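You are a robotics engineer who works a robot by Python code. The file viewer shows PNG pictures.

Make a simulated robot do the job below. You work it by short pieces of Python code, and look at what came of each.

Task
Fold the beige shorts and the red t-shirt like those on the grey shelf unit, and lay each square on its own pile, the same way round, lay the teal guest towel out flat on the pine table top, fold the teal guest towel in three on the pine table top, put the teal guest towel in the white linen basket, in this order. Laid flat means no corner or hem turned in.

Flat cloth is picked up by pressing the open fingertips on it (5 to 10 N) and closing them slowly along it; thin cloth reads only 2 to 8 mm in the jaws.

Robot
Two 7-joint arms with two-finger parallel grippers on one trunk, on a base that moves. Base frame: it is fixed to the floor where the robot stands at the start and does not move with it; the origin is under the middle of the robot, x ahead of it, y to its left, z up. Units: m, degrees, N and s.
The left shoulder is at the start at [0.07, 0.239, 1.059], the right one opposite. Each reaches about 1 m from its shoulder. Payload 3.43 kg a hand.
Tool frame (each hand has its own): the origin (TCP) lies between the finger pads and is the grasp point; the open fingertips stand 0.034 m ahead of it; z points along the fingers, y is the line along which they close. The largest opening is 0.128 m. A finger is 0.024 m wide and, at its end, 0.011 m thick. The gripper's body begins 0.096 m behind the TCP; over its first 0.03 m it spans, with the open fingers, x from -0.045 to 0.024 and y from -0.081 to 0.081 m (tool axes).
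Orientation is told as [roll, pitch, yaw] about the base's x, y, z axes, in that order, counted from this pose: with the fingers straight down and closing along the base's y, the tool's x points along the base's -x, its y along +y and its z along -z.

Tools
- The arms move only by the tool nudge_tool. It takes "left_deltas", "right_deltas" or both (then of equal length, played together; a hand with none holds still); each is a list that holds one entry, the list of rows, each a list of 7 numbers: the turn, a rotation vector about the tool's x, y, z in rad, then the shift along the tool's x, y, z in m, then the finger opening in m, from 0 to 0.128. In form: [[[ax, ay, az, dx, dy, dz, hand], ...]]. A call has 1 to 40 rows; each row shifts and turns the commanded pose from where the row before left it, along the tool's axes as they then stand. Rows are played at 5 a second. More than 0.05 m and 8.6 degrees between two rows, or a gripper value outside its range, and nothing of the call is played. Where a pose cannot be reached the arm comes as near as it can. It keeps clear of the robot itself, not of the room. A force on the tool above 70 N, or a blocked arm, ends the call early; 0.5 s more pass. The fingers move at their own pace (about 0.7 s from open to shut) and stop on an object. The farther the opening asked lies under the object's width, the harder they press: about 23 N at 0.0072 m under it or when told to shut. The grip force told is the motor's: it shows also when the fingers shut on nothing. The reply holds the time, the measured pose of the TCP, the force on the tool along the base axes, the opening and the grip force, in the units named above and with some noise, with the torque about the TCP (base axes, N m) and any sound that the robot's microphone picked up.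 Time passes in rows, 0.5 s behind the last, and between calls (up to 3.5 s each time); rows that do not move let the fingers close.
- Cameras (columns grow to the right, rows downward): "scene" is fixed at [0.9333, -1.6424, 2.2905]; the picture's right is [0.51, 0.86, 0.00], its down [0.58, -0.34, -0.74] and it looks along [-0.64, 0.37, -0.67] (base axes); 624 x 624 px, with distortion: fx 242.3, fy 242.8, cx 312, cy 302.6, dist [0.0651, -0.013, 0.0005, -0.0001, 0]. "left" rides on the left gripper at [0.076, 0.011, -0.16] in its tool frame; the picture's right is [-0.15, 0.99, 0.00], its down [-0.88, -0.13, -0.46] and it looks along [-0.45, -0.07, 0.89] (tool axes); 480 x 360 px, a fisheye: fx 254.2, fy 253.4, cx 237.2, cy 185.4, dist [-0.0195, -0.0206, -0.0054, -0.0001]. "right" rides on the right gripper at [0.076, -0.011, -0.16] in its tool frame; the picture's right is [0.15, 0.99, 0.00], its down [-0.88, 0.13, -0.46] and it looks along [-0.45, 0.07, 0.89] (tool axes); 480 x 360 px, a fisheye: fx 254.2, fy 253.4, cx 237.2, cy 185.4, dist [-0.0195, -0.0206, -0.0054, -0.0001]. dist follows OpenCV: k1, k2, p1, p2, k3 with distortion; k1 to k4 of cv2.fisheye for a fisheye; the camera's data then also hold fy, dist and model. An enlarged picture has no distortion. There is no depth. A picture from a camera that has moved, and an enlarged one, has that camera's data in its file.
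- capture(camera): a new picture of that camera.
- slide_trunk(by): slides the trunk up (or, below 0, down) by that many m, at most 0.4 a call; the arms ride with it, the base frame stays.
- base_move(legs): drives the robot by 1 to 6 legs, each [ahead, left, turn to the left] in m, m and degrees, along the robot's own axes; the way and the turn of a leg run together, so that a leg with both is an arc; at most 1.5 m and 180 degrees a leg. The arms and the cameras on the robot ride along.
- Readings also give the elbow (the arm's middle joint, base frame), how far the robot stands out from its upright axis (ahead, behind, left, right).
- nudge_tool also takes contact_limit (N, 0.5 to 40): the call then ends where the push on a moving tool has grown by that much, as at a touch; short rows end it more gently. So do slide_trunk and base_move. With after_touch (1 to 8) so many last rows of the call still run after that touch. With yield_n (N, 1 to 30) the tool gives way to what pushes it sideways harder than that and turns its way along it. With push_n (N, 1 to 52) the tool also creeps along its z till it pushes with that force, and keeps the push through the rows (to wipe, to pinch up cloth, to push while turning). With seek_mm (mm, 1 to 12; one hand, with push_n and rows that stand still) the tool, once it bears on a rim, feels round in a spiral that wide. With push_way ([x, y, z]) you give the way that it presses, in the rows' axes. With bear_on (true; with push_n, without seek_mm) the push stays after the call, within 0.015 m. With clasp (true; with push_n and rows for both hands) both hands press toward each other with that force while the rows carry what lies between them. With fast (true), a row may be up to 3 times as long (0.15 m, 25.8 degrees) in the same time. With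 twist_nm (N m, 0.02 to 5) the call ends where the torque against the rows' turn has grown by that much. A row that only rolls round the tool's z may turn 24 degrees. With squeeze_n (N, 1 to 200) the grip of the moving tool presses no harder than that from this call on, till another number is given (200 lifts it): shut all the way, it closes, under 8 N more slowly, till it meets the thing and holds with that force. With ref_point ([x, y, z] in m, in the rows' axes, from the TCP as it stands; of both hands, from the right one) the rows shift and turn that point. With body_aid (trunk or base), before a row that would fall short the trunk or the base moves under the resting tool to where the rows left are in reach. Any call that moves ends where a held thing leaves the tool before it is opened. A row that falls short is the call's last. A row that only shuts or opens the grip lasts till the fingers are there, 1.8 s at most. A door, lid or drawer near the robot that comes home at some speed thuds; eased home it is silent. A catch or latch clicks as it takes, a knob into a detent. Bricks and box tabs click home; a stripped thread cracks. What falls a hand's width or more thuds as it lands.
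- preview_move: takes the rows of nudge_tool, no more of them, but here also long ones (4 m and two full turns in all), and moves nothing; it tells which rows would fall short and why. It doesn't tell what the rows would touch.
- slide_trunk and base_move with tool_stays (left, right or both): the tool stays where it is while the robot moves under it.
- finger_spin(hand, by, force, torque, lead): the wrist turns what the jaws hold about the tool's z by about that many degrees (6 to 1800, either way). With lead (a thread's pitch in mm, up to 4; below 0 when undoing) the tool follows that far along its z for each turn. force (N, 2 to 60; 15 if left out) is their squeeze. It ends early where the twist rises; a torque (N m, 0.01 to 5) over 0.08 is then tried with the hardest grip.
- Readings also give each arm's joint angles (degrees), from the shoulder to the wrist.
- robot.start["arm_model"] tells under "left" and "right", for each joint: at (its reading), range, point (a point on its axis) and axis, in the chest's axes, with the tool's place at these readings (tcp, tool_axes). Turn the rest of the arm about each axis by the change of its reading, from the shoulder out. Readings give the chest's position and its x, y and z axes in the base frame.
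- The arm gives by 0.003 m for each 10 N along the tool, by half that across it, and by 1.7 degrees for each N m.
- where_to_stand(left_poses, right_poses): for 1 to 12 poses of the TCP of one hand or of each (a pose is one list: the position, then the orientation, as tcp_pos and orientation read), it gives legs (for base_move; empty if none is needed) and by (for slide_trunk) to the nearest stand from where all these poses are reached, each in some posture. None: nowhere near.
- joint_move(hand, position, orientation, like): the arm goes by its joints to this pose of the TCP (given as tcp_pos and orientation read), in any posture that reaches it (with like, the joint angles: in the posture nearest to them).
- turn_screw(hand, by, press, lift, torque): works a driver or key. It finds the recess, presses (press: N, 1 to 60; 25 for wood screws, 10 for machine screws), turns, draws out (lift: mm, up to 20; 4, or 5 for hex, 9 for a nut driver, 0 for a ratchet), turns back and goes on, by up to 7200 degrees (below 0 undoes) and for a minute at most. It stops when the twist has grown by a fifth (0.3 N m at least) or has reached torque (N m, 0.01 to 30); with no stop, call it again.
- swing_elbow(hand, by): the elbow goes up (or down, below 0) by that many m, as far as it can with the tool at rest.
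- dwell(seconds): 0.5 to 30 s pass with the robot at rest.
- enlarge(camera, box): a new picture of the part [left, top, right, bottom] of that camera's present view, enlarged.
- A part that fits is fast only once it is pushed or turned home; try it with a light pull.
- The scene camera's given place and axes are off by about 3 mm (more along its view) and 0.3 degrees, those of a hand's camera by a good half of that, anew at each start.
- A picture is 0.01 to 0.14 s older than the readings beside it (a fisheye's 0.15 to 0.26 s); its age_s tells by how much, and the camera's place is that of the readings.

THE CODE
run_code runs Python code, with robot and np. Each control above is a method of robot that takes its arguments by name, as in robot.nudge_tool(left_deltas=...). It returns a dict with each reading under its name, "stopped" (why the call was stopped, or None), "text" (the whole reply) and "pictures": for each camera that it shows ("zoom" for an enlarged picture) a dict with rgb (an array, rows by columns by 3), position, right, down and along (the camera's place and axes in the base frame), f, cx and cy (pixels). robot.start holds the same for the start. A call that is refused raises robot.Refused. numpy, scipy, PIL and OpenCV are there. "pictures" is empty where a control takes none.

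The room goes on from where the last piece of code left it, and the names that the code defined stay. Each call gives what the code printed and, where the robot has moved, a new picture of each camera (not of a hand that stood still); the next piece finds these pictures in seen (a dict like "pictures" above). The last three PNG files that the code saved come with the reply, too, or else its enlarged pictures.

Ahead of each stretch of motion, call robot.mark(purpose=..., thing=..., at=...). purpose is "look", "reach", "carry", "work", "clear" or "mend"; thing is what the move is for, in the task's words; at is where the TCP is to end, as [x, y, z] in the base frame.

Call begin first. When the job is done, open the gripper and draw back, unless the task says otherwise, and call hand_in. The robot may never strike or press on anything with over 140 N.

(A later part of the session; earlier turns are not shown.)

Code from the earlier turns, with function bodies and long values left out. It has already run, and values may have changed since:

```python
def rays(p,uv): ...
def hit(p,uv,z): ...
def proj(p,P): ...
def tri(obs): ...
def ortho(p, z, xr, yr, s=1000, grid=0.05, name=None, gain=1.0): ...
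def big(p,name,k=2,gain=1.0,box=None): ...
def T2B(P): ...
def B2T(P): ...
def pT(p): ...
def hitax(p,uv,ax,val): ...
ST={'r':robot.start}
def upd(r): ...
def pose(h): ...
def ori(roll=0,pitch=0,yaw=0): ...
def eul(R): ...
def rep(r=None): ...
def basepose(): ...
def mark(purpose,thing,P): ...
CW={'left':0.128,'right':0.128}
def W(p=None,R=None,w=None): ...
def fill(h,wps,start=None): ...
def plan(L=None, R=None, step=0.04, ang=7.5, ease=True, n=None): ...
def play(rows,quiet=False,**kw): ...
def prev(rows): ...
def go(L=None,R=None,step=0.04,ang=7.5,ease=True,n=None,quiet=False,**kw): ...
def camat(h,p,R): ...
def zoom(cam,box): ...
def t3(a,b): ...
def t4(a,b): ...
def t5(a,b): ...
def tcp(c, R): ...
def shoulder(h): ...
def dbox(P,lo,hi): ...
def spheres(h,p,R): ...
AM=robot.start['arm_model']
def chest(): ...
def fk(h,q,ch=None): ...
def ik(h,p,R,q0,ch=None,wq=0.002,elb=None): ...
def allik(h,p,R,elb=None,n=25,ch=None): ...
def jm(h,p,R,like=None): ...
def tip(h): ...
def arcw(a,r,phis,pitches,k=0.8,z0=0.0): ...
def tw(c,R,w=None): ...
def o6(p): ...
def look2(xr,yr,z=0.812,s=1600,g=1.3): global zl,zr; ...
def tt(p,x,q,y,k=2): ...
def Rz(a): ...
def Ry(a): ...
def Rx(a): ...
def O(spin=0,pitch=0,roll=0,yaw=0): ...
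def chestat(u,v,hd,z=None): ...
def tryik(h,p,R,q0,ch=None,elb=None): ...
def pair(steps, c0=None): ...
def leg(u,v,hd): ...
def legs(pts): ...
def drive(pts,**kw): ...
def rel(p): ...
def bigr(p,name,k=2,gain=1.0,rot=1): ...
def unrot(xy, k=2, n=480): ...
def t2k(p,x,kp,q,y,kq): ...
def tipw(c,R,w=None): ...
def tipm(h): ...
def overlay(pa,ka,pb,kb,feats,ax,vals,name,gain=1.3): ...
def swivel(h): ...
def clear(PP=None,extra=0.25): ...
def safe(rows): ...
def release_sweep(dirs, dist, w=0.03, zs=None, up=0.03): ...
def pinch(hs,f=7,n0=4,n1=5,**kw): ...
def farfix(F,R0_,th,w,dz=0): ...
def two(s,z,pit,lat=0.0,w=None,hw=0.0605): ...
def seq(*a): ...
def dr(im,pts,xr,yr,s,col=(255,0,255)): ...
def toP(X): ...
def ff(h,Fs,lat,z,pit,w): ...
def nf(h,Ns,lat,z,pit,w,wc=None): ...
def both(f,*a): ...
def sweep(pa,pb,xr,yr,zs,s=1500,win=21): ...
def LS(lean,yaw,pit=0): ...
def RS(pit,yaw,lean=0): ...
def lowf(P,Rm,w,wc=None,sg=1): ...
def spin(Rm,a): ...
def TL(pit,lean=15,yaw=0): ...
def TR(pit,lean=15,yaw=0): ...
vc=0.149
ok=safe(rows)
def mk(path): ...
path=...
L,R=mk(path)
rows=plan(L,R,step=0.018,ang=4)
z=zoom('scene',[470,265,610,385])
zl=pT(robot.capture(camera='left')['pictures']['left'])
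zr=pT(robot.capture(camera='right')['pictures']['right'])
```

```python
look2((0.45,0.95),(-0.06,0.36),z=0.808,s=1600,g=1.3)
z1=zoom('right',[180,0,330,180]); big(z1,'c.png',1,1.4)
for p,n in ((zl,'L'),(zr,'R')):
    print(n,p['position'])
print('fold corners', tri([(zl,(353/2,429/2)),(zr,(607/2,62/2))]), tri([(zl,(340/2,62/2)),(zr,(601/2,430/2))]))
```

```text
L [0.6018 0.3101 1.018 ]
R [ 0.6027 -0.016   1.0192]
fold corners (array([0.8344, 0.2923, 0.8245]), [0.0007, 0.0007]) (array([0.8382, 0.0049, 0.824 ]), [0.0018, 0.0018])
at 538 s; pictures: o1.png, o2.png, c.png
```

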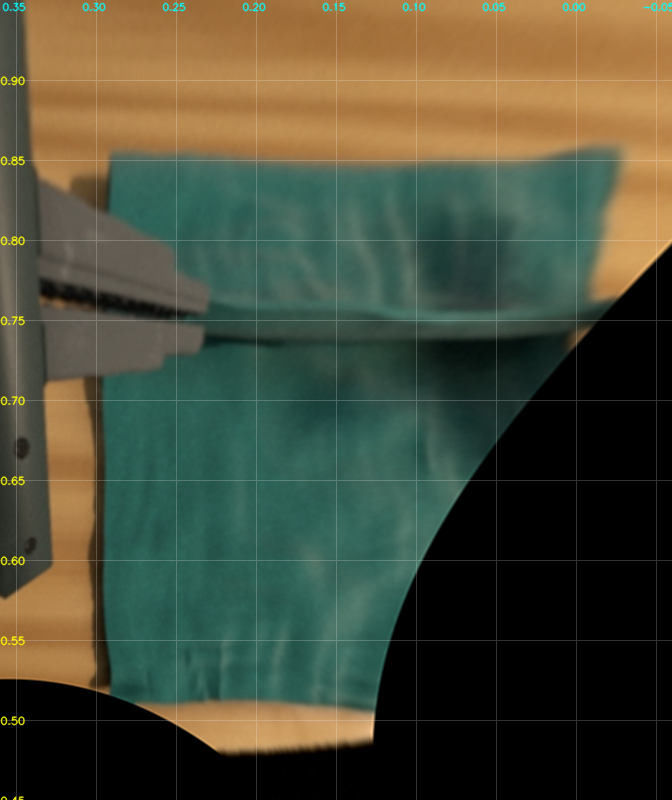

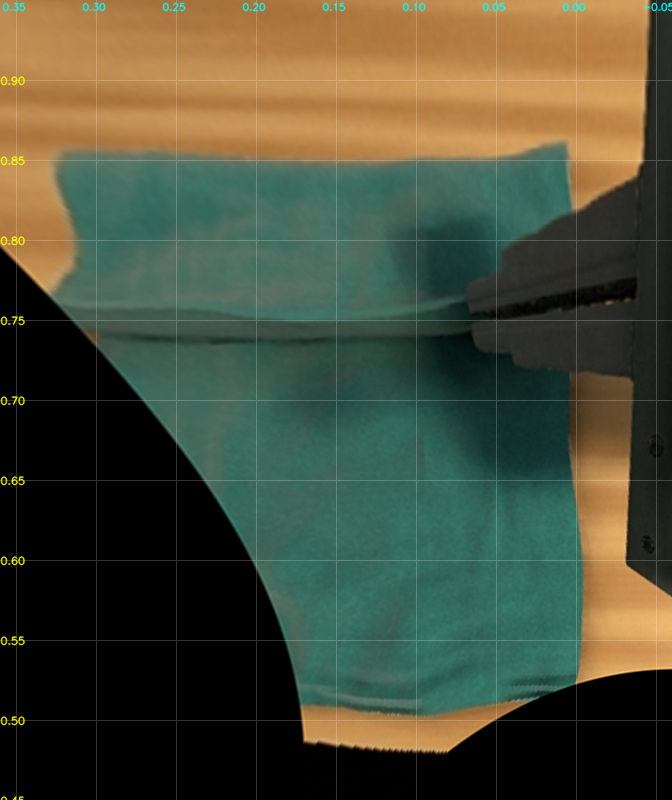

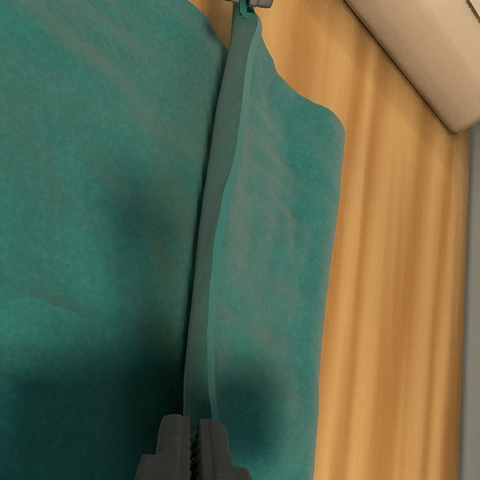

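```python
RL1,RR1=TL(42,34,0),TR(42,34,0)
L=[tw([0.706,vc+0.123,0.833],TL(38,35,0)),tw([0.697,vc+0.124,0.822],RL1)]
R=[tw([0.706,vc-0.123,0.833],TR(38,35,0)),tw([0.697,vc-0.124,0.822],RR1)]
rows=plan(L,R,step=0.012,ang=3.5)
print(RL1.round(2),RR1.round(2))
if safe(rows):
    mark('work','teal guest towel',L[-1][0]); play(rows)
    zl=pT(robot.capture(camera='left')['pictures']['left']); zr=pT(robot.capture(camera='right')['pictures']['right'])
    big(zl,'b.png',2,1.2); big(zr,'c.png',2,1.2)
    print(tip('left'),tip('right'))
```

```text
[[-0.37 -0.74  0.55]
 [-0.83 -0.   -0.56]
 [ 0.42 -0.67 -0.62]] [[-0.37  0.74  0.55]
 [ 0.83 -0.    0.56]
 [ 0.42  0.67 -0.62]]
 clear left wallshelf 0.153 back 0.316 side 0.245 table 0.037  wrist dist 0.39..0.44
 clear right wallshelf 0.153 back 0.315 side 0.709 table 0.037  wrist dist 0.37..0.43
5 rows: every row is in reach
  >> left joints allow a turn about the tool's z of: [140.0, -210.0] | right joints allow a turn about the tool's z of: [240.0, -220.0]
t 539.2 stopped: None
  left P [0.6739 0.2814 0.8484] rpy [-47.3  24.6  65.6] F [ 2.6 -1.4 -0.3] w 0.0034 gf 23.3 elb [0.34 0.68 1.02] q [85.2, 72.8, -91.2, 131.1, -111.9, 36.5, -36.5]
  right P [0.6738 0.0163 0.8483] rpy [ 47.4  24.4 -65.5] F [1.5 1.7 1. ] w 0.0025 gf 22.8 elb [ 0.53 -0.45  1.02] q [88.3, 41.2, -95.2, 134.3, -140.9, 55.9, 6.0]
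[0.6972 0.2722 0.8224] [0.6972 0.0254 0.8224]
at 539 s; pictures: scene, right, left, b.png, c.png
```

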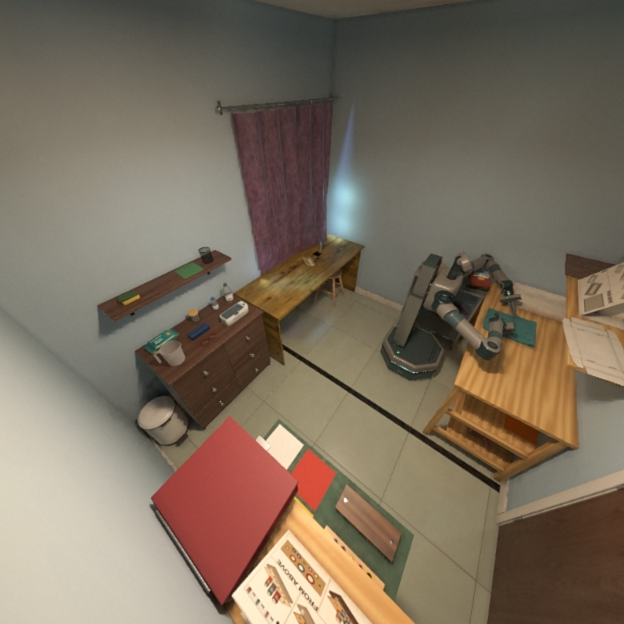

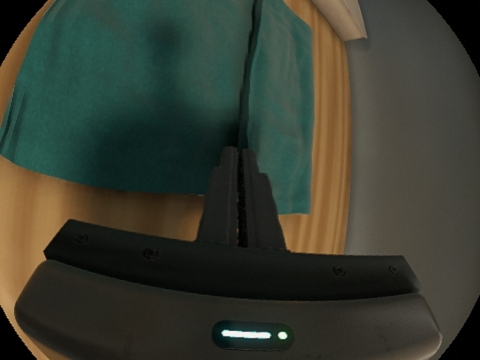

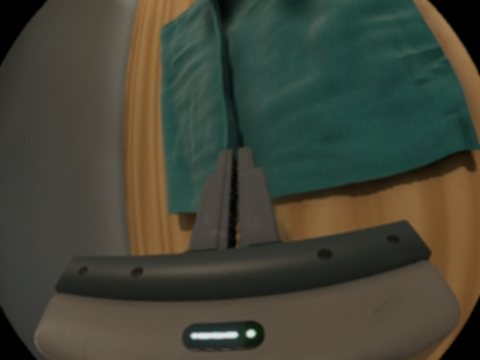

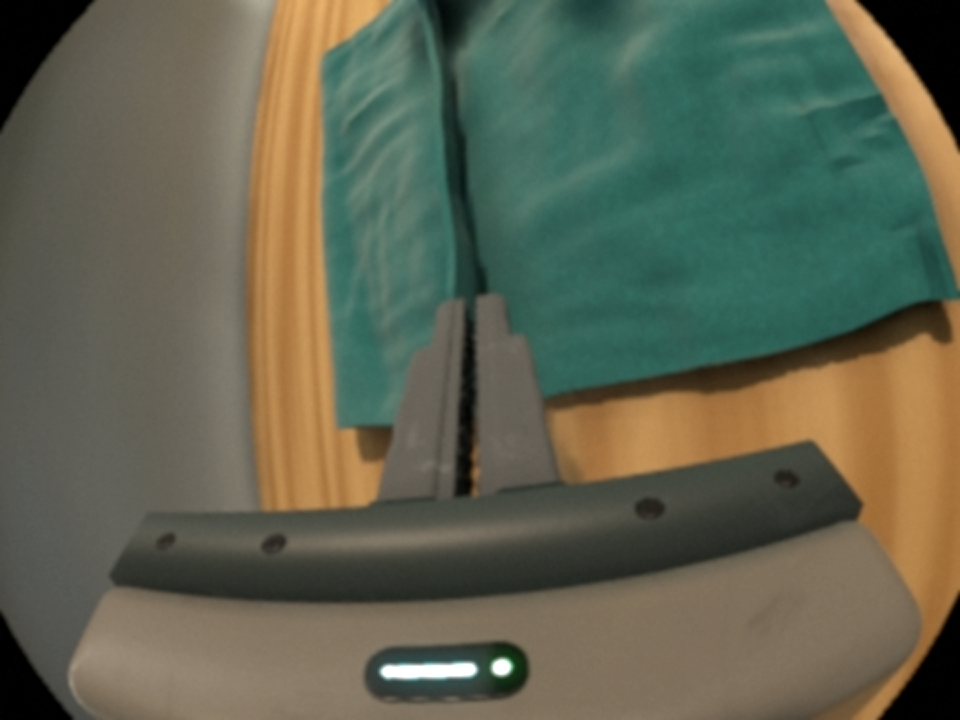

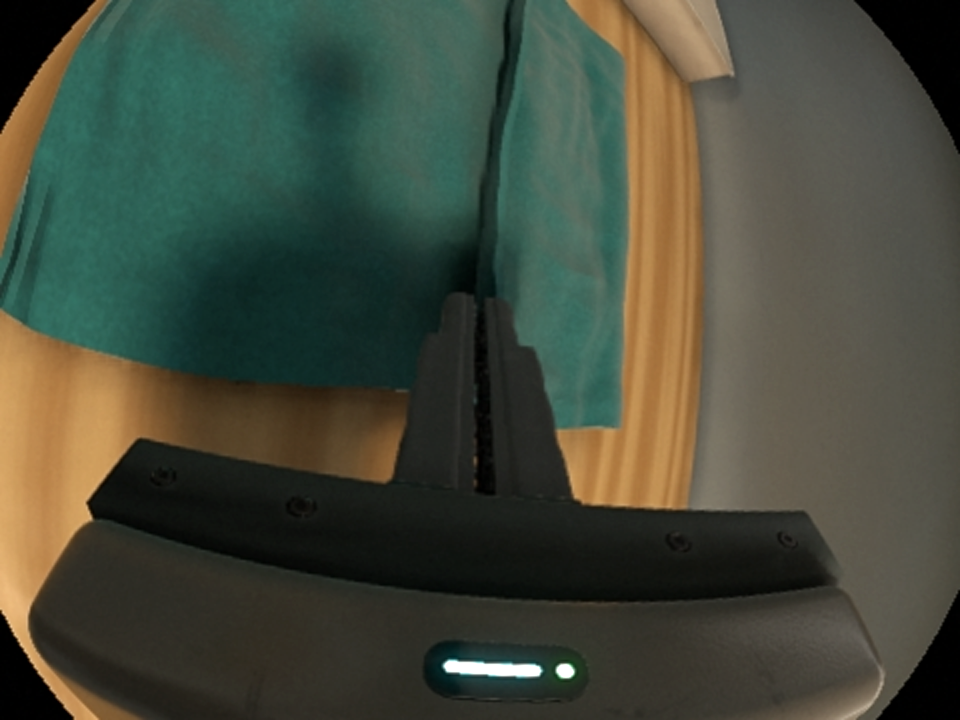

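```python
print('fold corners', tri([(zl,(338/2,428/2)),(zr,(623/2,58/2))]), tri([(zl,(323/2,57/2)),(zr,(620/2,427/2))]))
look2((0.45,0.95),(-0.06,0.36),z=0.815,s=1600,g=1.3)
z1=zoom('right',[180,0,330,180]); big(z1,'c.png',1,1.4)
```

```text
fold corners (array([0.8225, 0.2938, 0.8245]), [0.0006, 0.0006]) (array([0.8222, 0.0045, 0.8297]), [0.0017, 0.0017])
at 539 s; pictures: o1.png, o2.png, c.png
```

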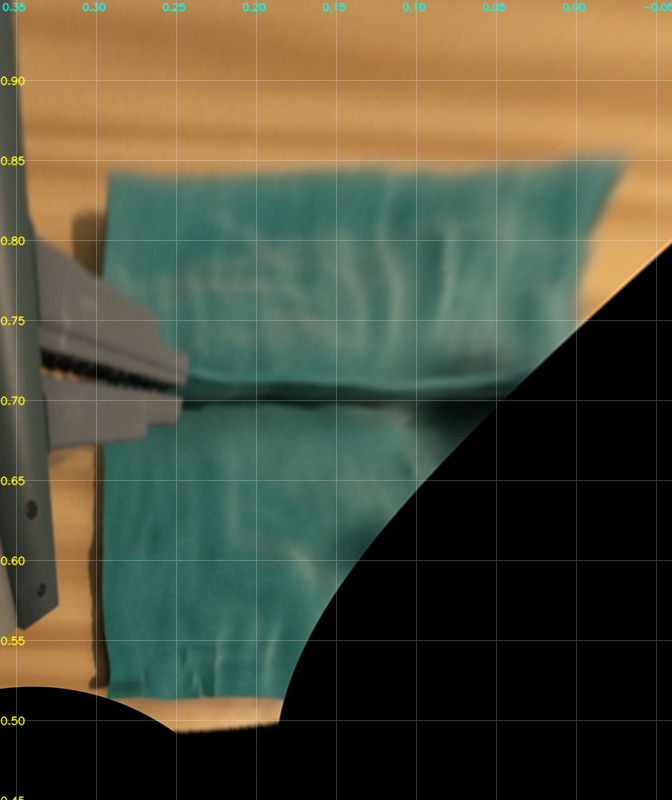

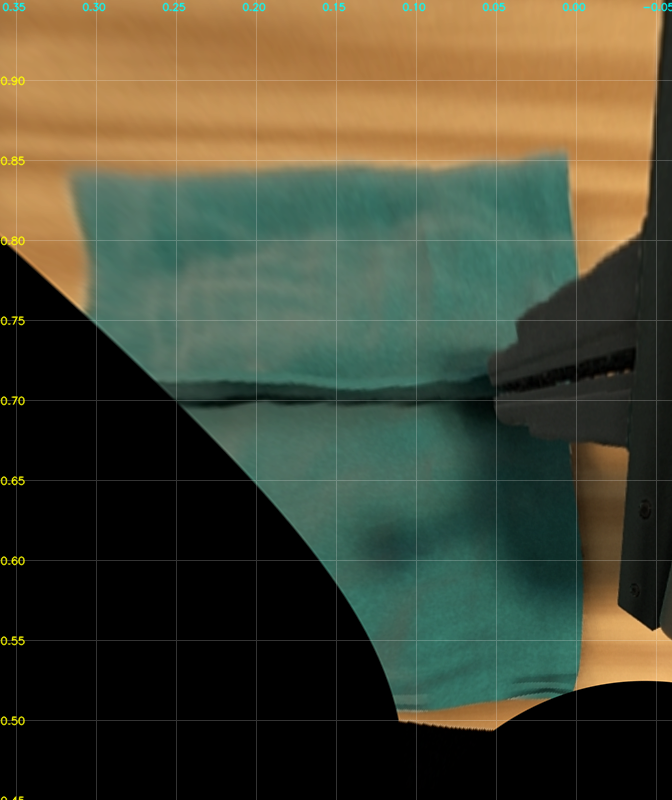

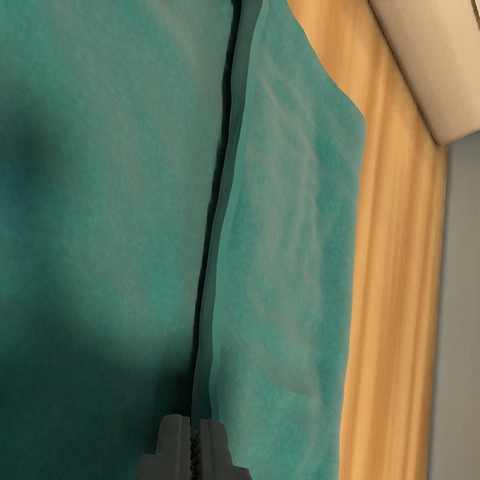

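```python
for h in ('left','right'): CW[h]=ST['r'][h+'_width']
tl,tr=tip('left'),tip('right')
RLn,RRn=TL(12,32,0),TR(12,32,0)
L=[tw(tl+[-0.001,0,0.001],RL1,0.018),tw(tl+[-0.003,0.001,0.004],RL1,0.032),tw(tl+[-0.022,0.020,0.022],TL(40,34),0.04),tw([0.61,0.295,0.868],TL(26,33),0.05),tw([0.535,0.285,0.858],RLn,0.056)]
R=[tw(tr+[-0.001,0,0.001],RR1,0.018),tw(tr+[-0.003,-0.001,0.004],RR1,0.032),tw(tr+[-0.022,-0.020,0.022],TR(40,34),0.04),tw([0.61,0.003,0.868],TR(26,33),0.05),tw([0.535,0.013,0.858],RRn,0.056)]
r1=plan(L[:2],R[:2],n=3,ease=False)
import copy
def chain(parts):
    out={}
    for p in parts:
        for h,v in p.items(): out.setdefault(h,[]).extend(v)
    return out
rows=plan(L,R,step=0.02,ang=5)
print(safe(rows))
for r_ in rows['left']: print(np.round(r_,3))
```

```text
clear left wallshelf 0.200 back 0.365 side 0.229 table 0.037  wrist dist 0.34..0.39
 clear right wallshelf 0.200 back 0.365 side 0.708 table 0.037  wrist dist 0.32..0.37
10 rows: every row is in reach
True
[ 0.002 -0.002 -0.001  0.002 -0.    -0.003  0.027]
[-0.016 -0.    -0.011 -0.001 -0.001 -0.019  0.036]
[-0.029 -0.001 -0.019  0.003  0.002 -0.018  0.041]
[-0.062 -0.005 -0.041  0.01   0.006 -0.016  0.044]
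[-0.062 -0.005 -0.041  0.01   0.01  -0.016  0.047]
[-0.062 -0.005 -0.041  0.007  0.014 -0.011  0.05 ]
[-0.06  -0.005 -0.038  0.005  0.017 -0.006  0.052]
[-0.06  -0.005 -0.038  0.006  0.018 -0.004  0.053]
[-0.06  -0.005 -0.038  0.005  0.02  -0.     0.055]
[-0.03  -0.003 -0.019  0.002  0.01   0.001  0.056]
at 539 s; pictures: scene
```

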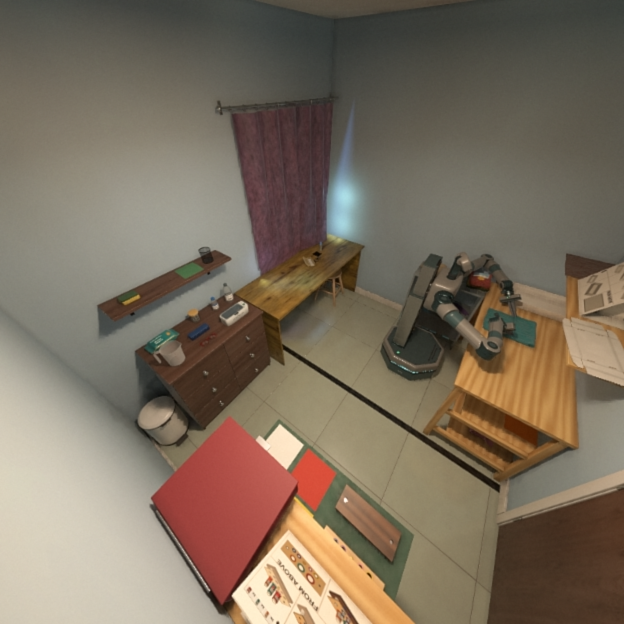

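```python
def opener(ws,hs=('left','right')):
    return {h:[[0,0,0,0,0,0,w] for w in ws] for h in hs}
CW['left']=CW['right']=0.028
rows=plan(L[1:],R[1:],step=0.02,ang=5)
rows=chain([opener([0.014,0.024,0.028]),rows])
mark('clear','teal guest towel',L[-1][0])
play(rows)
look2((0.45,0.95),(-0.06,0.36),z=0.815,s=1600,g=1.3)
z=zoom('scene',[470,285,570,385]); big(z,'a.png',1)
```

```text
>> left joints allow a turn about the tool's z of: [140.0, -210.0] | right joints allow a turn about the tool's z of: [230.0, -220.0] | the left forearm leant on something, up to 41 N | stops so far: 1 | stopped in row 6 (left hand): the arm was blocked; the commanded pose is now the measured one
t 542.1 stopped: stopped in row 6 (left hand): the arm was blocked; the commanded pose is now the measured one
  left P [0.6681 0.2728 0.8549] rpy [-46.9  24.6  65.8] F [ 2.   1.3 -0.7] w 0.0413 gf 0.1 elb [0.34 0.68 1.02] q [85.4, 72.4, -90.2, 132.7, -112.8, 38.3, -34.0]
  right P [0.6673 0.0101 0.8557] rpy [ 46.9  24.4 -65.8] F [ 1.4 -0.4  1.5] w 0.0415 gf 0.0 elb [ 0.52 -0.46  1.02] q [88.9, 42.0, -94.3, 135.5, -139.0, 56.7, 5.5]
at 542 s; pictures: scene, right, left, o1.png, o2.png, a.png
```

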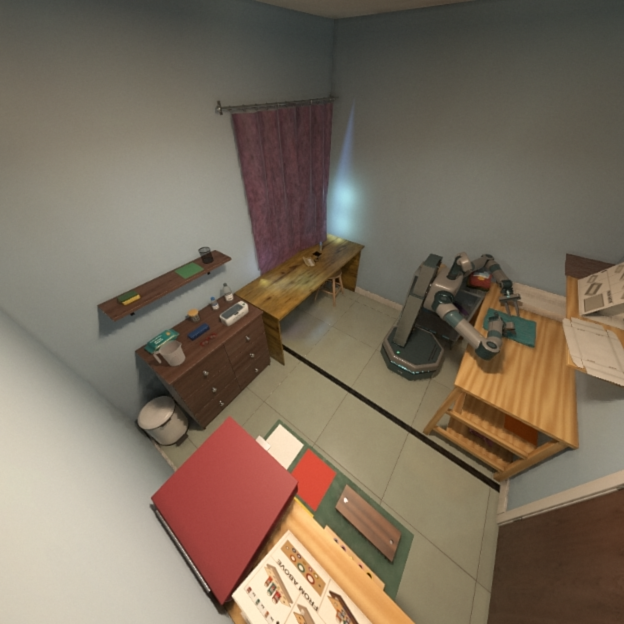

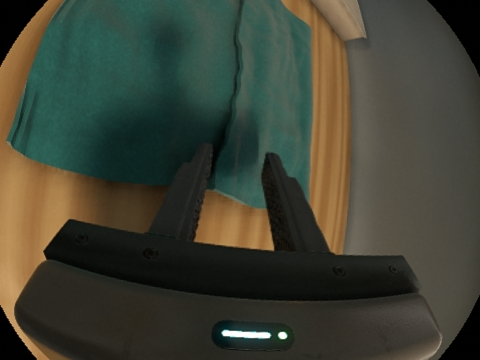

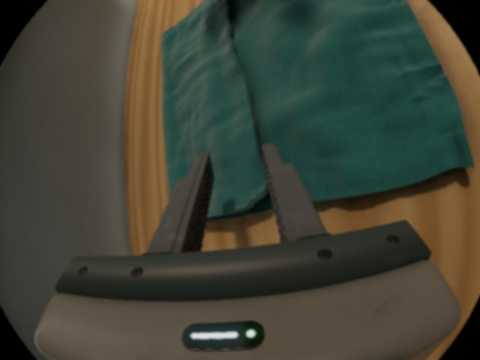

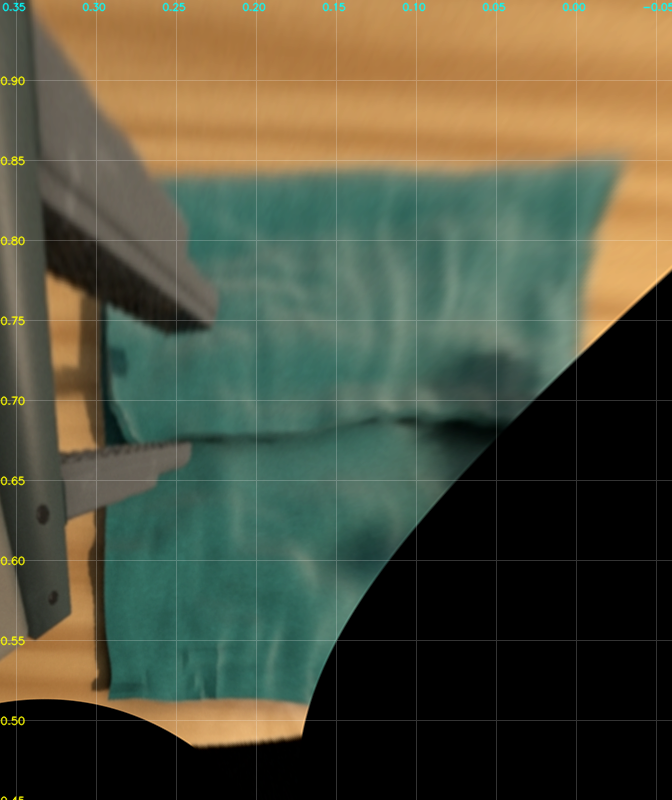

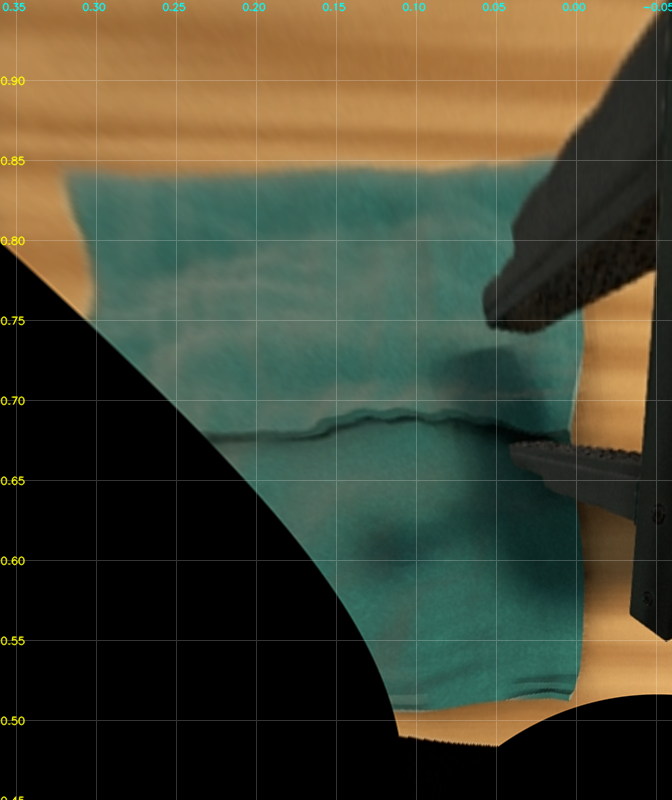

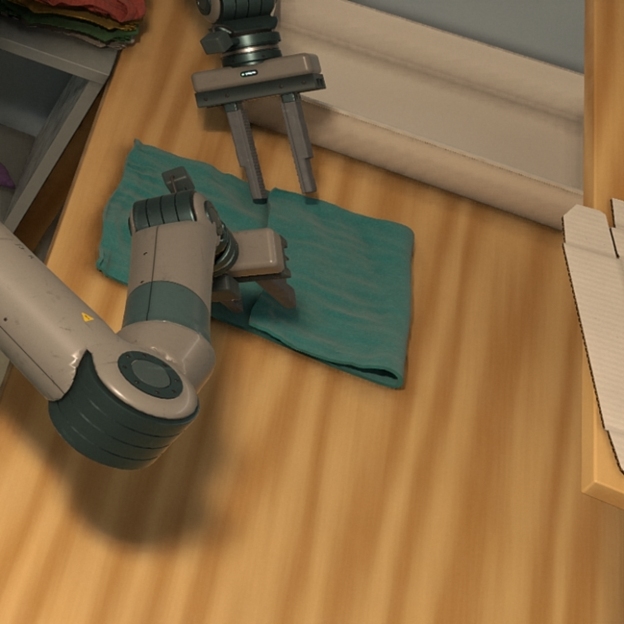

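```python
z=zoom('scene',[430,235,540,345]); big(z,'a.png',1,1.2)
print(ST['r']['text'])
print(shoulder('left'),swivel('left'),B2T(ST['r']['left_elbow']))
```

```text
time_s: 542.1
left_tcp_pos: [0.5084, 0.5122, 0.8549]
left_orientation: [-46.9, 24.6, 88.8]
left_contact_force: [1.3, 2.0, -0.7]
left_ft_torque: [-0.28, 0.12, -0.34]
left_width: 0.0413
left_finger_force: 0.1
left_joint angles: [85.4, 72.4, -90.2, 132.7, -112.8, 38.3, -34.0]
left_elbow: [0.047, 0.758, 1.02]
right_tcp_pos: [0.6103, 0.27, 0.8557]
right_orientation: [46.9, 24.4, -42.8]
right_contact_force: [1.4, 0.2, 1.5]
right_ft_torque: [-0.19, 0.21, 0.16]
right_width: 0.0415
right_finger_force: 0.0
right_joint angles: [88.9, 42.0, -94.3, 135.5, -139.0, 56.7, 5.5]
right_elbow: [0.662, -0.218, 1.024]
left joints allow a turn about the tool's z of: [140.0, -210.0]
right joints allow a turn about the tool's z of: [230.0, -220.0]
the left forearm leant on something, up to 41 N
trunk travel left (down, up): [-0.513, 0.427]
robot x, y, heading: [0.0869, 0.0814, 23.2]
stands out: [0.6, 0.3, 0.71, 0.57]
chest position: [0.0904, 0.083, 1.0325]
chest axes: [[0.9187, 0.395, -0.0035], [-0.395, 0.9187, -0.0006], [0.003, 0.0019, 1.0]]
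stops so far: 1
stopped in row 6 (left hand): the arm was blocked; the commanded pose is now the measured one
[0.1815 0.2794 1.0321] 0.0326406802653345 [0.3394 0.6794 1.02  ]
at 542 s; pictures: a.png
```

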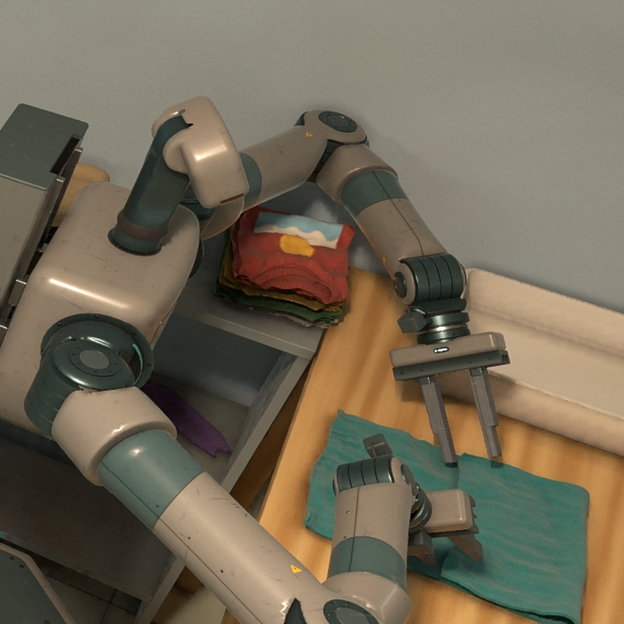

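```python
q=np.array(ST['r']['left_joint angles'])
print(np.array(AM['left']['range']))
p,Rm=pose('left')
for ez in (1.15,1.22,1.28):
    print('elbow z',ez)
    q1=tryik('left',p,Rm,q,elb=ez)
    for c,Rr in (([0.535,0.285,0.858],TL(12,32)),([0.505,0.278,0.805],TL(9,30)),([0.665,0.275,0.91],TL(0,35)),([0.805,0.275,0.825],TL(-10,35))):
        q1=tryik('left',tcp(c,Rr),Rr,q1,elb=ez)
```

```text
[[ -66.  170.]
 [ -23.  147.]
 [-147.  147.]
 [   2.  144.]
 [-164.  164.]
 [-115.  115.]
 [-172.  172.]]
elbow z 1.15
   left [ 130.   63. -146.  132. -132.   18.   -8.] err 0.000 0.0 elb [0.36 0.65 1.15]
   left [ 149.   72. -147.  139.  -68.   46.  -41.] err 0.000 0.0 elb [0.28 0.68 1.15]
   left [ 141.   71. -147.  144.  -80.   43.  -32.] err 0.000 0.0 elb [0.3  0.68 1.13]
   left [ 121.   58. -116.  107.  -47.   63.  -54.] err 0.000 0.0 elb [0.4  0.63 1.15]
   left [ 112.   34. -135.   66.  -20.   71.  -81.] err 0.000 0.0 elb [0.53 0.5  1.15]
elbow z 1.22
   left [ 130.   62. -147.  132. -133.   17.   -7.] err 0.001 0.1 elb [0.36 0.65 1.15]
   left [ 149.   71. -147.  139.  -68.   46.  -41.] err 0.001 0.1 elb [0.28 0.68 1.15]
   left [ 141.   71. -147.  144.  -80.   43.  -32.] err 0.001 0.2 elb [0.3  0.68 1.14]
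   left [ 136.   52. -140.  107.  -33.   55.  -66.] err 0.000 0.0 elb [0.39 0.6  1.22]
   left [ 116.   30. -147.   66.   -9.   69.  -88.] err 0.000 0.0 elb [0.54 0.48 1.18]
elbow z 1.28
   left [ 130.   62. -147.  132. -132.   17.   -7.] err 0.001 0.2 elb [0.36 0.65 1.15]
   left [ 149.   71. -147.  139.  -68.   46.  -41.] err 0.002 0.3 elb [0.28 0.68 1.15]
   left [ 141.   71. -147.  144.  -80.   43.  -32.] err 0.002 0.3 elb [0.3  0.68 1.14]
   left [ 140.   48. -147.  107.  -27.   52.  -72.] err 0.000 0.0 elb [0.39 0.59 1.25]
   left [ 116.   30. -147.   67.   -9.   69.  -88.] err 0.001 0.1 elb [0.54 0.48 1.18]
at 542 s; pictures: none, as the robot has not moved
```

```python
ch=chestat(0.115,-0.10,0)
for h,Tf,v0 in (('left',TL,0.277),('right',TR,0.02)):
    q1=np.array(ST['r'][h+'_joint angles']); p,Rm=pose(h); q1=tryik(h,p,Rm,q1,ch=ch,elb=1.04)
    for c,Rr in (([0.535,v0,0.858],Tf(12,32)),([0.505,v0,0.805],Tf(9,30)),([0.665,v0,0.91],Tf(0,35)),([0.805,v0,0.825],Tf(-10,35))):
        q1=tryik(h,tcp(c,Rr),Rr,q1,ch=ch,elb=1.04)
print(legs([(0.112,-0.10,0)]))
```

```text
left [ 107.   86. -114.  120.  -75.   34.  -79.] err 0.000 0.0 elb [0.24 0.56 1.04]
   left [ 91.  93. -82. 126. -63.  71. -62.] err 0.000 0.0 elb [0.19 0.57 1.04]
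   left [ 83.  96. -82. 130. -68.  67. -62.] err 0.000 0.0 elb [0.17 0.57 1.04]
   left [ 88.  70. -72.  95. -58.  90. -60.] err 0.000 0.0 elb [0.36 0.53 1.04]
   left [ 91.  45. -89.  50. -54.  97. -79.] err 0.000 0.0 elb [0.51 0.42 1.04]
   right [  91.   19.  -97.  125. -142.   63.   17.] err 0.000 0.0 elb [ 0.6  -0.45  1.04]
   right [  90.   16.  -80.  131. -107.   73.   25.] err 0.000 0.0 elb [ 0.6  -0.43  1.04]
   right [  91.   14.  -89.  134. -112.   69.   32.] err 0.000 0.0 elb [ 0.61 -0.41  1.04]
   right [ 90.  18. -73. 101. -83.  72.  -6.] err 0.000 0.0 elb [ 0.6  -0.44  1.04]
   right [ 91.   8. -89.  60. -60.  70. -40.] err 0.000 0.0 elb [ 0.61 -0.37  1.04]
[[-4.343285314118652e-05, -0.14097477048972315, -0.1999999999999993]]
at 542 s; pictures: none, as the robot has not moved
```

```python
mark('mend','teal guest towel',pose('left')[0])
r=drive([(0.112,-0.10,0)],tool_stays='both')
print([l for l in r['text'].split('\n') if not l.startswith(('left_','right_'))])
```

```text
t 546.0 stopped: None
  left P [0.6681 0.2752 0.855 ] rpy [-46.9  24.7  65.5] F [ 2.2  0.5 -0.8] w 0.0413 gf 0.1 elb [0.24 0.57 1.03] q [84.3, 86.7, -88.9, 120.6, -77.0, 36.1, -78.1]
  right P [0.667  0.0119 0.8555] rpy [ 46.9  24.4 -66.1] F [ 1.2 -0.6  1.1] w 0.0415 gf 0.0 elb [ 0.6  -0.45  1.01] q [87.8, 19.9, -92.7, 126.0, -142.2, 66.8, 14.3]
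base [ 0.111 -0.098  0.2  ]
['time_s: 546.0', 'trunk travel left (down, up): [-0.513, 0.427]', 'robot x, y, heading: [0.1405, -0.0471, 23.2]', 'stands out: [0.6, 0.3, 0.74, 0.42]', 'chest position: [0.1444, -0.0438, 1.0325]', 'chest axes: [[0.9201, 0.3916, -0.0033], [-0.3916, 0.9201, -0.0017], [0.0024, 0.0028, 1.0]]', 'stops so far: 1']
at 546 s; pictures: scene
```

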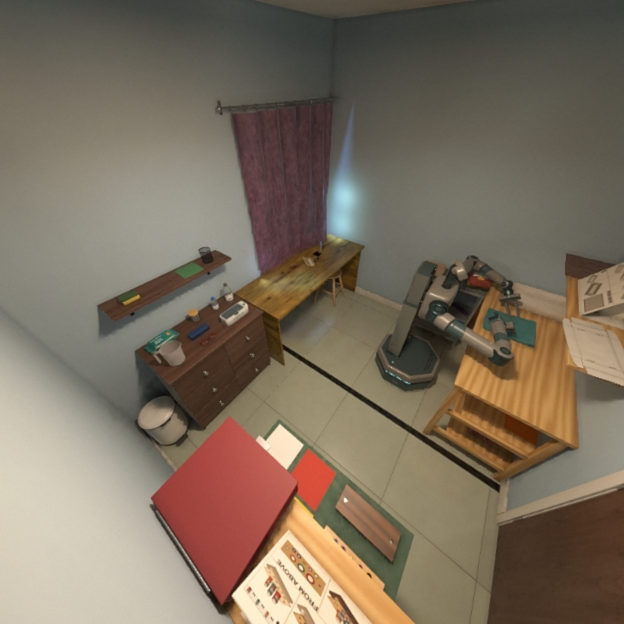

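```python
_clear0=clear
def elbows(h,p,R,sh=None):
    w=p-0.236*R[:,2]; s_=shoulder(h) if sh is None else sh; d=np.linalg.norm(w-s_); e=(w-s_)/d
    x=(d*d+0.43**2-0.338**2)/(2*d); hh=np.sqrt(max(0.43**2-x*x,0))
    l=np.cross([0,0,1.],e); l/=np.linalg.norm(l); l*=1 if h=='left' else -1
    return s_+e*x+l*hh
def clear(PP=None,extra=0.25):
    ok=_clear0(PP,extra)
    for h,(P,Q) in (PP or plan.last).items():
        if h=='left':
            m=min(0.73-0.055-elbows(h,p,R)[1] for p,R in zip(P,Q)); print('   left elbow (level) to side wall %.3f'%m); ok&=m>0.015
    return ok
a=zoom('left',[190,140,310,240]); big(a,'a.png',1,1.5)
b=zoom('right',[170,130,290,230]); big(b,'b.png',1,1.5)
c=zoom('scene',[500,300,545,350]); big(c,'c.png',1,1.3)
```

```text
at 546 s; pictures: a.png, b.png, c.png
```

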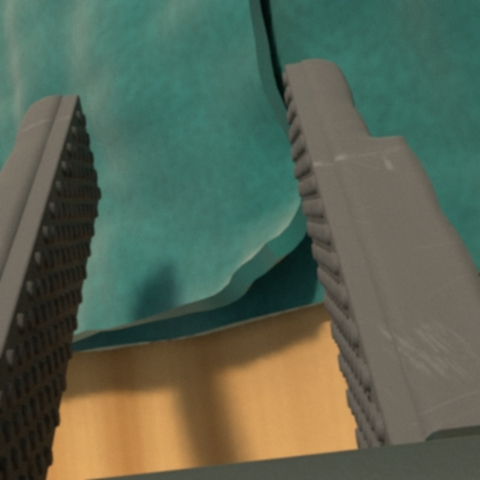

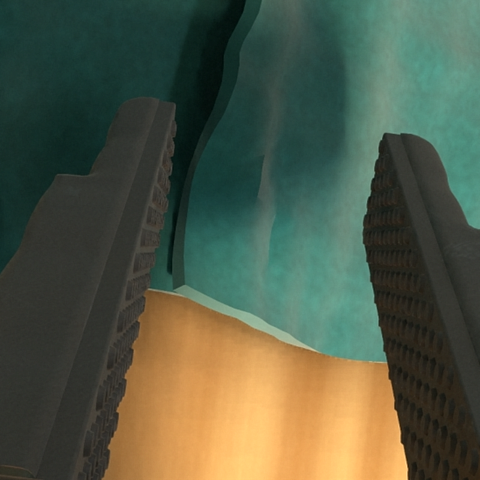

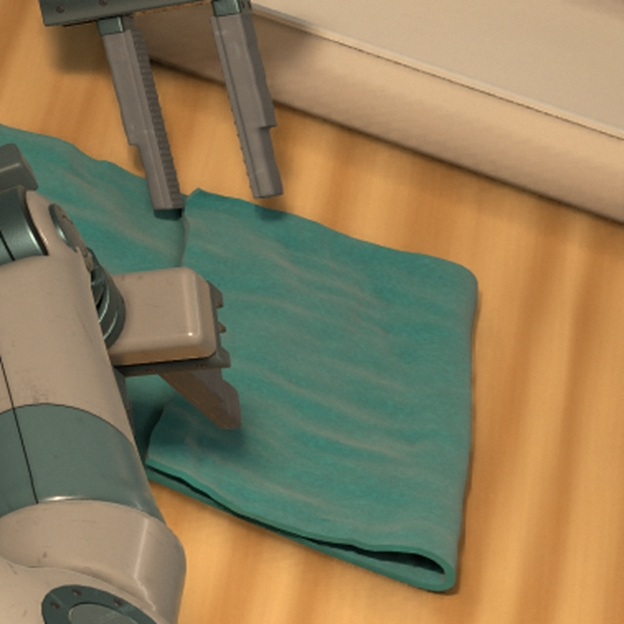

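```python
for h in ('left','right'): CW[h]=0.0415
tl,tr=tip('left'),tip('right'); print(tl,tr)
L=[tw(tl+[-0.020,0.006,0.008],TL(40,34),0.044),tw([0.61,0.285,0.862],TL(26,33),0.05),tw([0.530,0.283,0.850],TL(11,31),0.056)]
R=[tw(tr+[-0.020,-0.004,0.008],TR(40,34),0.044),tw([0.61,0.013,0.862],TR(26,33),0.05),tw([0.530,0.014,0.850],TR(11,31),0.056)]
rows=plan(L,R,step=0.022,ang=5)
if safe(rows):
    mark('reach','teal guest towel',L[-1][0]); play(rows)
    look2((0.42,0.90),(-0.06,0.36),z=0.807,s=1600,g=1.3)
    z=zoom('scene',[470,285,570,385]); big(z,'a.png',1)
```

```text
[0.6912 0.266  0.8289] [0.6902 0.0208 0.8294]
 clear left wallshelf 0.206 back 0.370 side 0.240 table 0.045  wrist dist 0.41..0.45
 clear right wallshelf 0.206 back 0.372 side 0.708 table 0.045  wrist dist 0.38..0.42
   left elbow (level) to side wall 0.105
9 rows: every row is in reach
  >> left joints allow a turn about the tool's z of: [110.0, -230.0] | right joints allow a turn about the tool's z of: [160.0, -270.0] | stops so far: 1
t 548.4 stopped: None
  left P [0.5228 0.2899 0.8845] rpy [-12.8  30.4  83.5] F [2.5 1.3 0.5] w 0.0563 gf 0.0 elb [0.19 0.57 1.04] q [88.7, 93.6, -79.2, 127.5, -63.7, 71.7, -60.9]
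  right P [0.5232 0.0068 0.885 ] rpy [ 12.7  30.4 -83.3] F [ 0.1 -0.7  2.4] w 0.0564 gf 0.0 elb [ 0.6  -0.43  1.06] q [93.1, 17.1, -83.1, 132.8, -106.1, 70.3, 26.3]
at 548 s; pictures: scene, right, left, o1.png, o2.png, a.png
```

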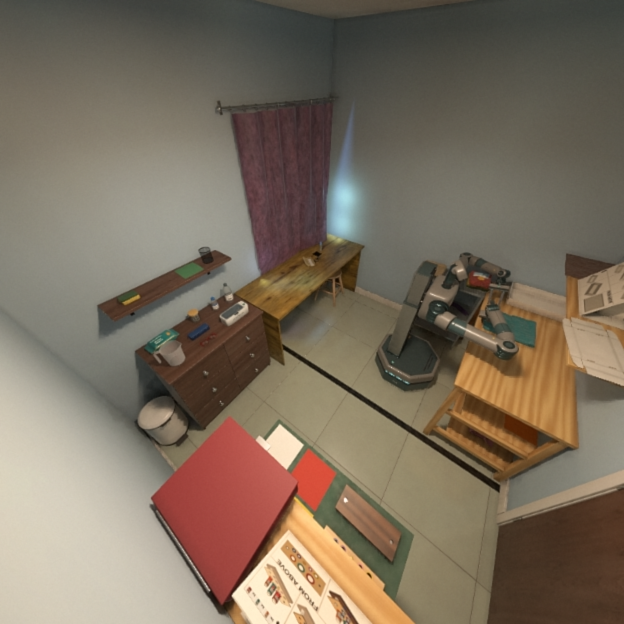

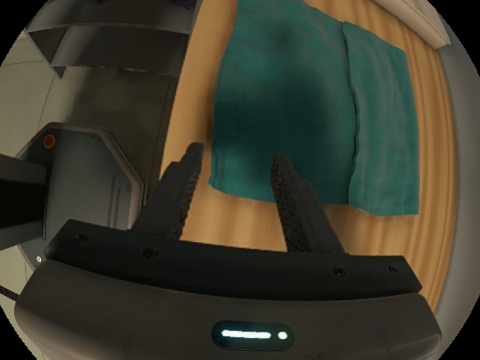

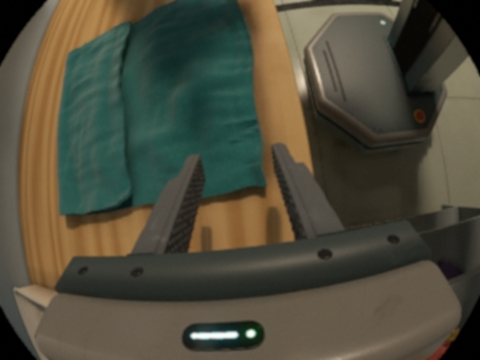

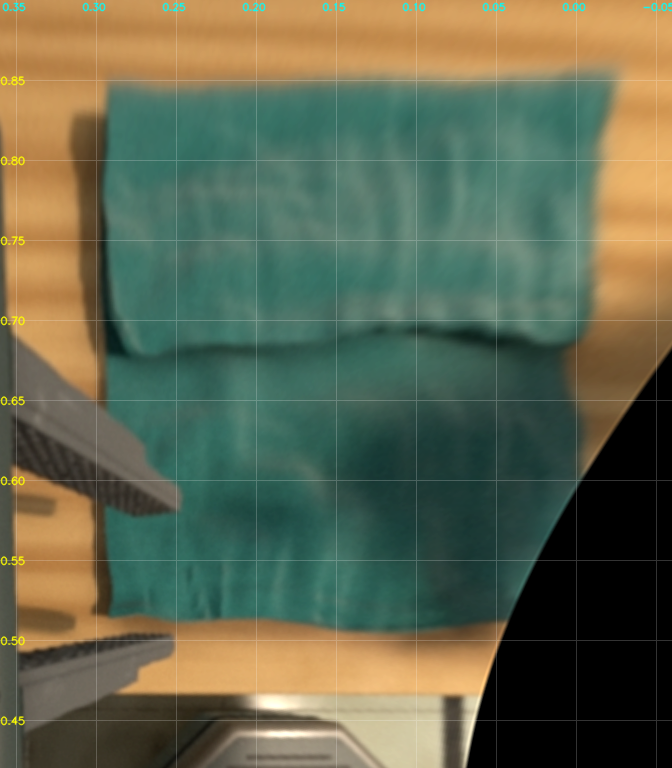

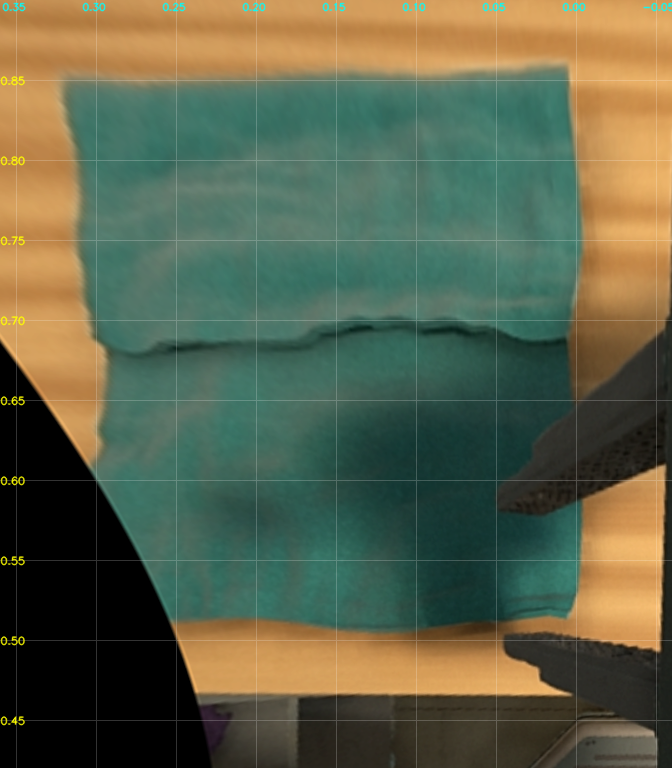

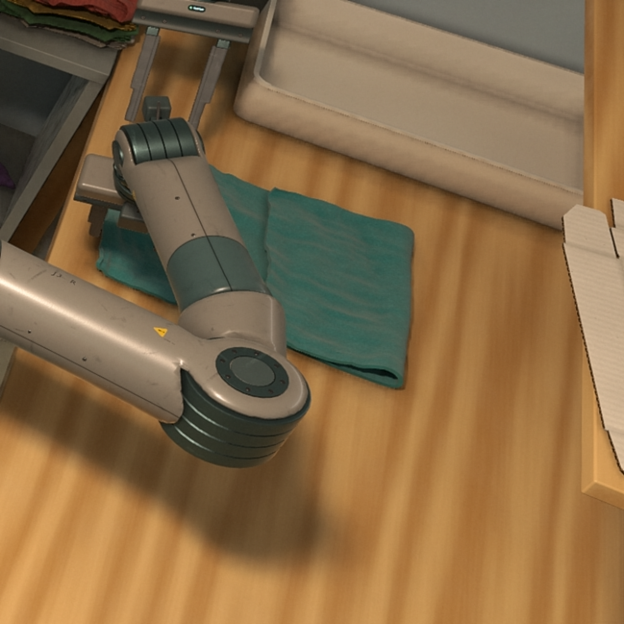

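```python
a=zoom('left',[85,160,165,240]); big(a,'a.png',1,1.5)
b=zoom('right',[185,140,265,220]); big(b,'b.png',1,1.8)
c=zoom('left',[215,130,295,210]); big(c,'c.png',1,1.5)
```

```text
at 548 s; pictures: a.png, b.png, c.png
```

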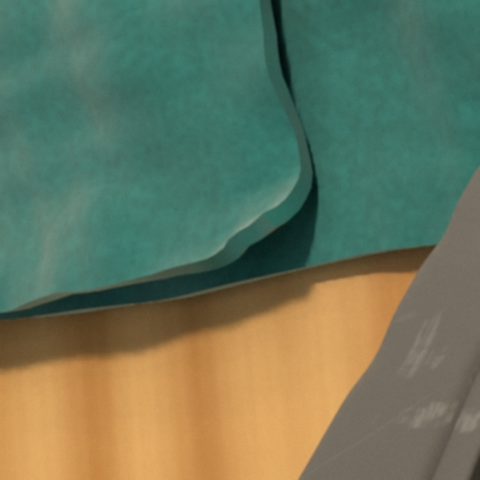

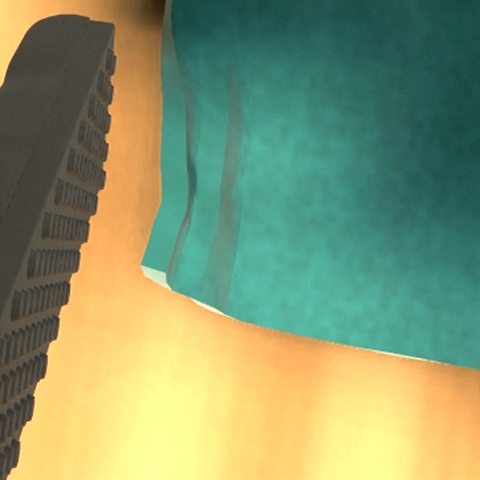

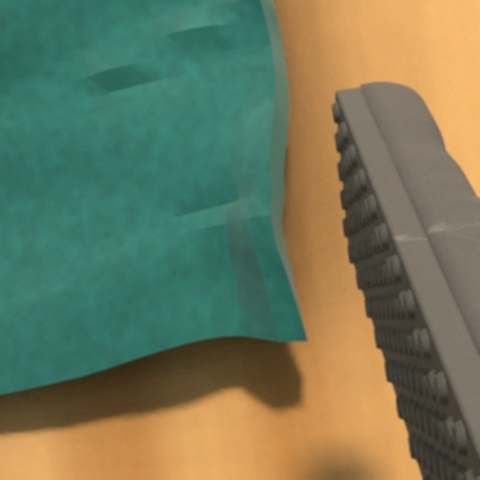

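```python
RLn,RRn=TL(9,30),TR(9,30)
L=[tw([0.513,0.279,0.826],RLn,0.053),tw([0.510,0.278,0.8075],RLn,0.052)]
R=[tw([0.515,0.017,0.826],RRn,0.053),tw([0.513,0.018,0.8075],RRn,0.052)]
rows=plan(L,R,step=0.014,ang=5)
if safe(rows):
    mark('reach','teal guest towel',L[-1][0]); play(rows)
    a=zoom('left',[160,110,320,230]); big(a,'a.png',1,1.5)
    b=zoom('right',[160,110,320,230]); big(b,'b.png',1,1.8)
```

```text
clear left wallshelf 0.236 back 0.461 side 0.251 table 0.089  wrist dist 0.39..0.41
 clear right wallshelf 0.234 back 0.460 side 0.701 table 0.088  wrist dist 0.37..0.38
   left elbow (level) to side wall 0.104
5 rows: every row is in reach
  >> left joints allow a turn about the tool's z of: [110.0, -230.0] | right joints allow a turn about the tool's z of: [160.0, -270.0] | stops so far: 1
t 550.3 stopped: None
  left P [0.5045 0.2846 0.8423] rpy [-10.4  29.4  84.6] F [1.5 0.5 0.9] w 0.0534 gf 0.0 elb [0.18 0.57 1.04] q [84.5, 94.9, -82.2, 130.7, -67.8, 67.7, -60.6]
  right P [0.5082 0.0113 0.8421] rpy [ 10.3  29.6 -85. ] F [-0.5 -0.5  2.3] w 0.0534 gf 0.0 elb [ 0.6  -0.42  1.03] q [88.8, 15.4, -86.4, 133.7, -110.9, 70.8, 29.2]
at 550 s; pictures: scene, right, left, a.png, b.png
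```

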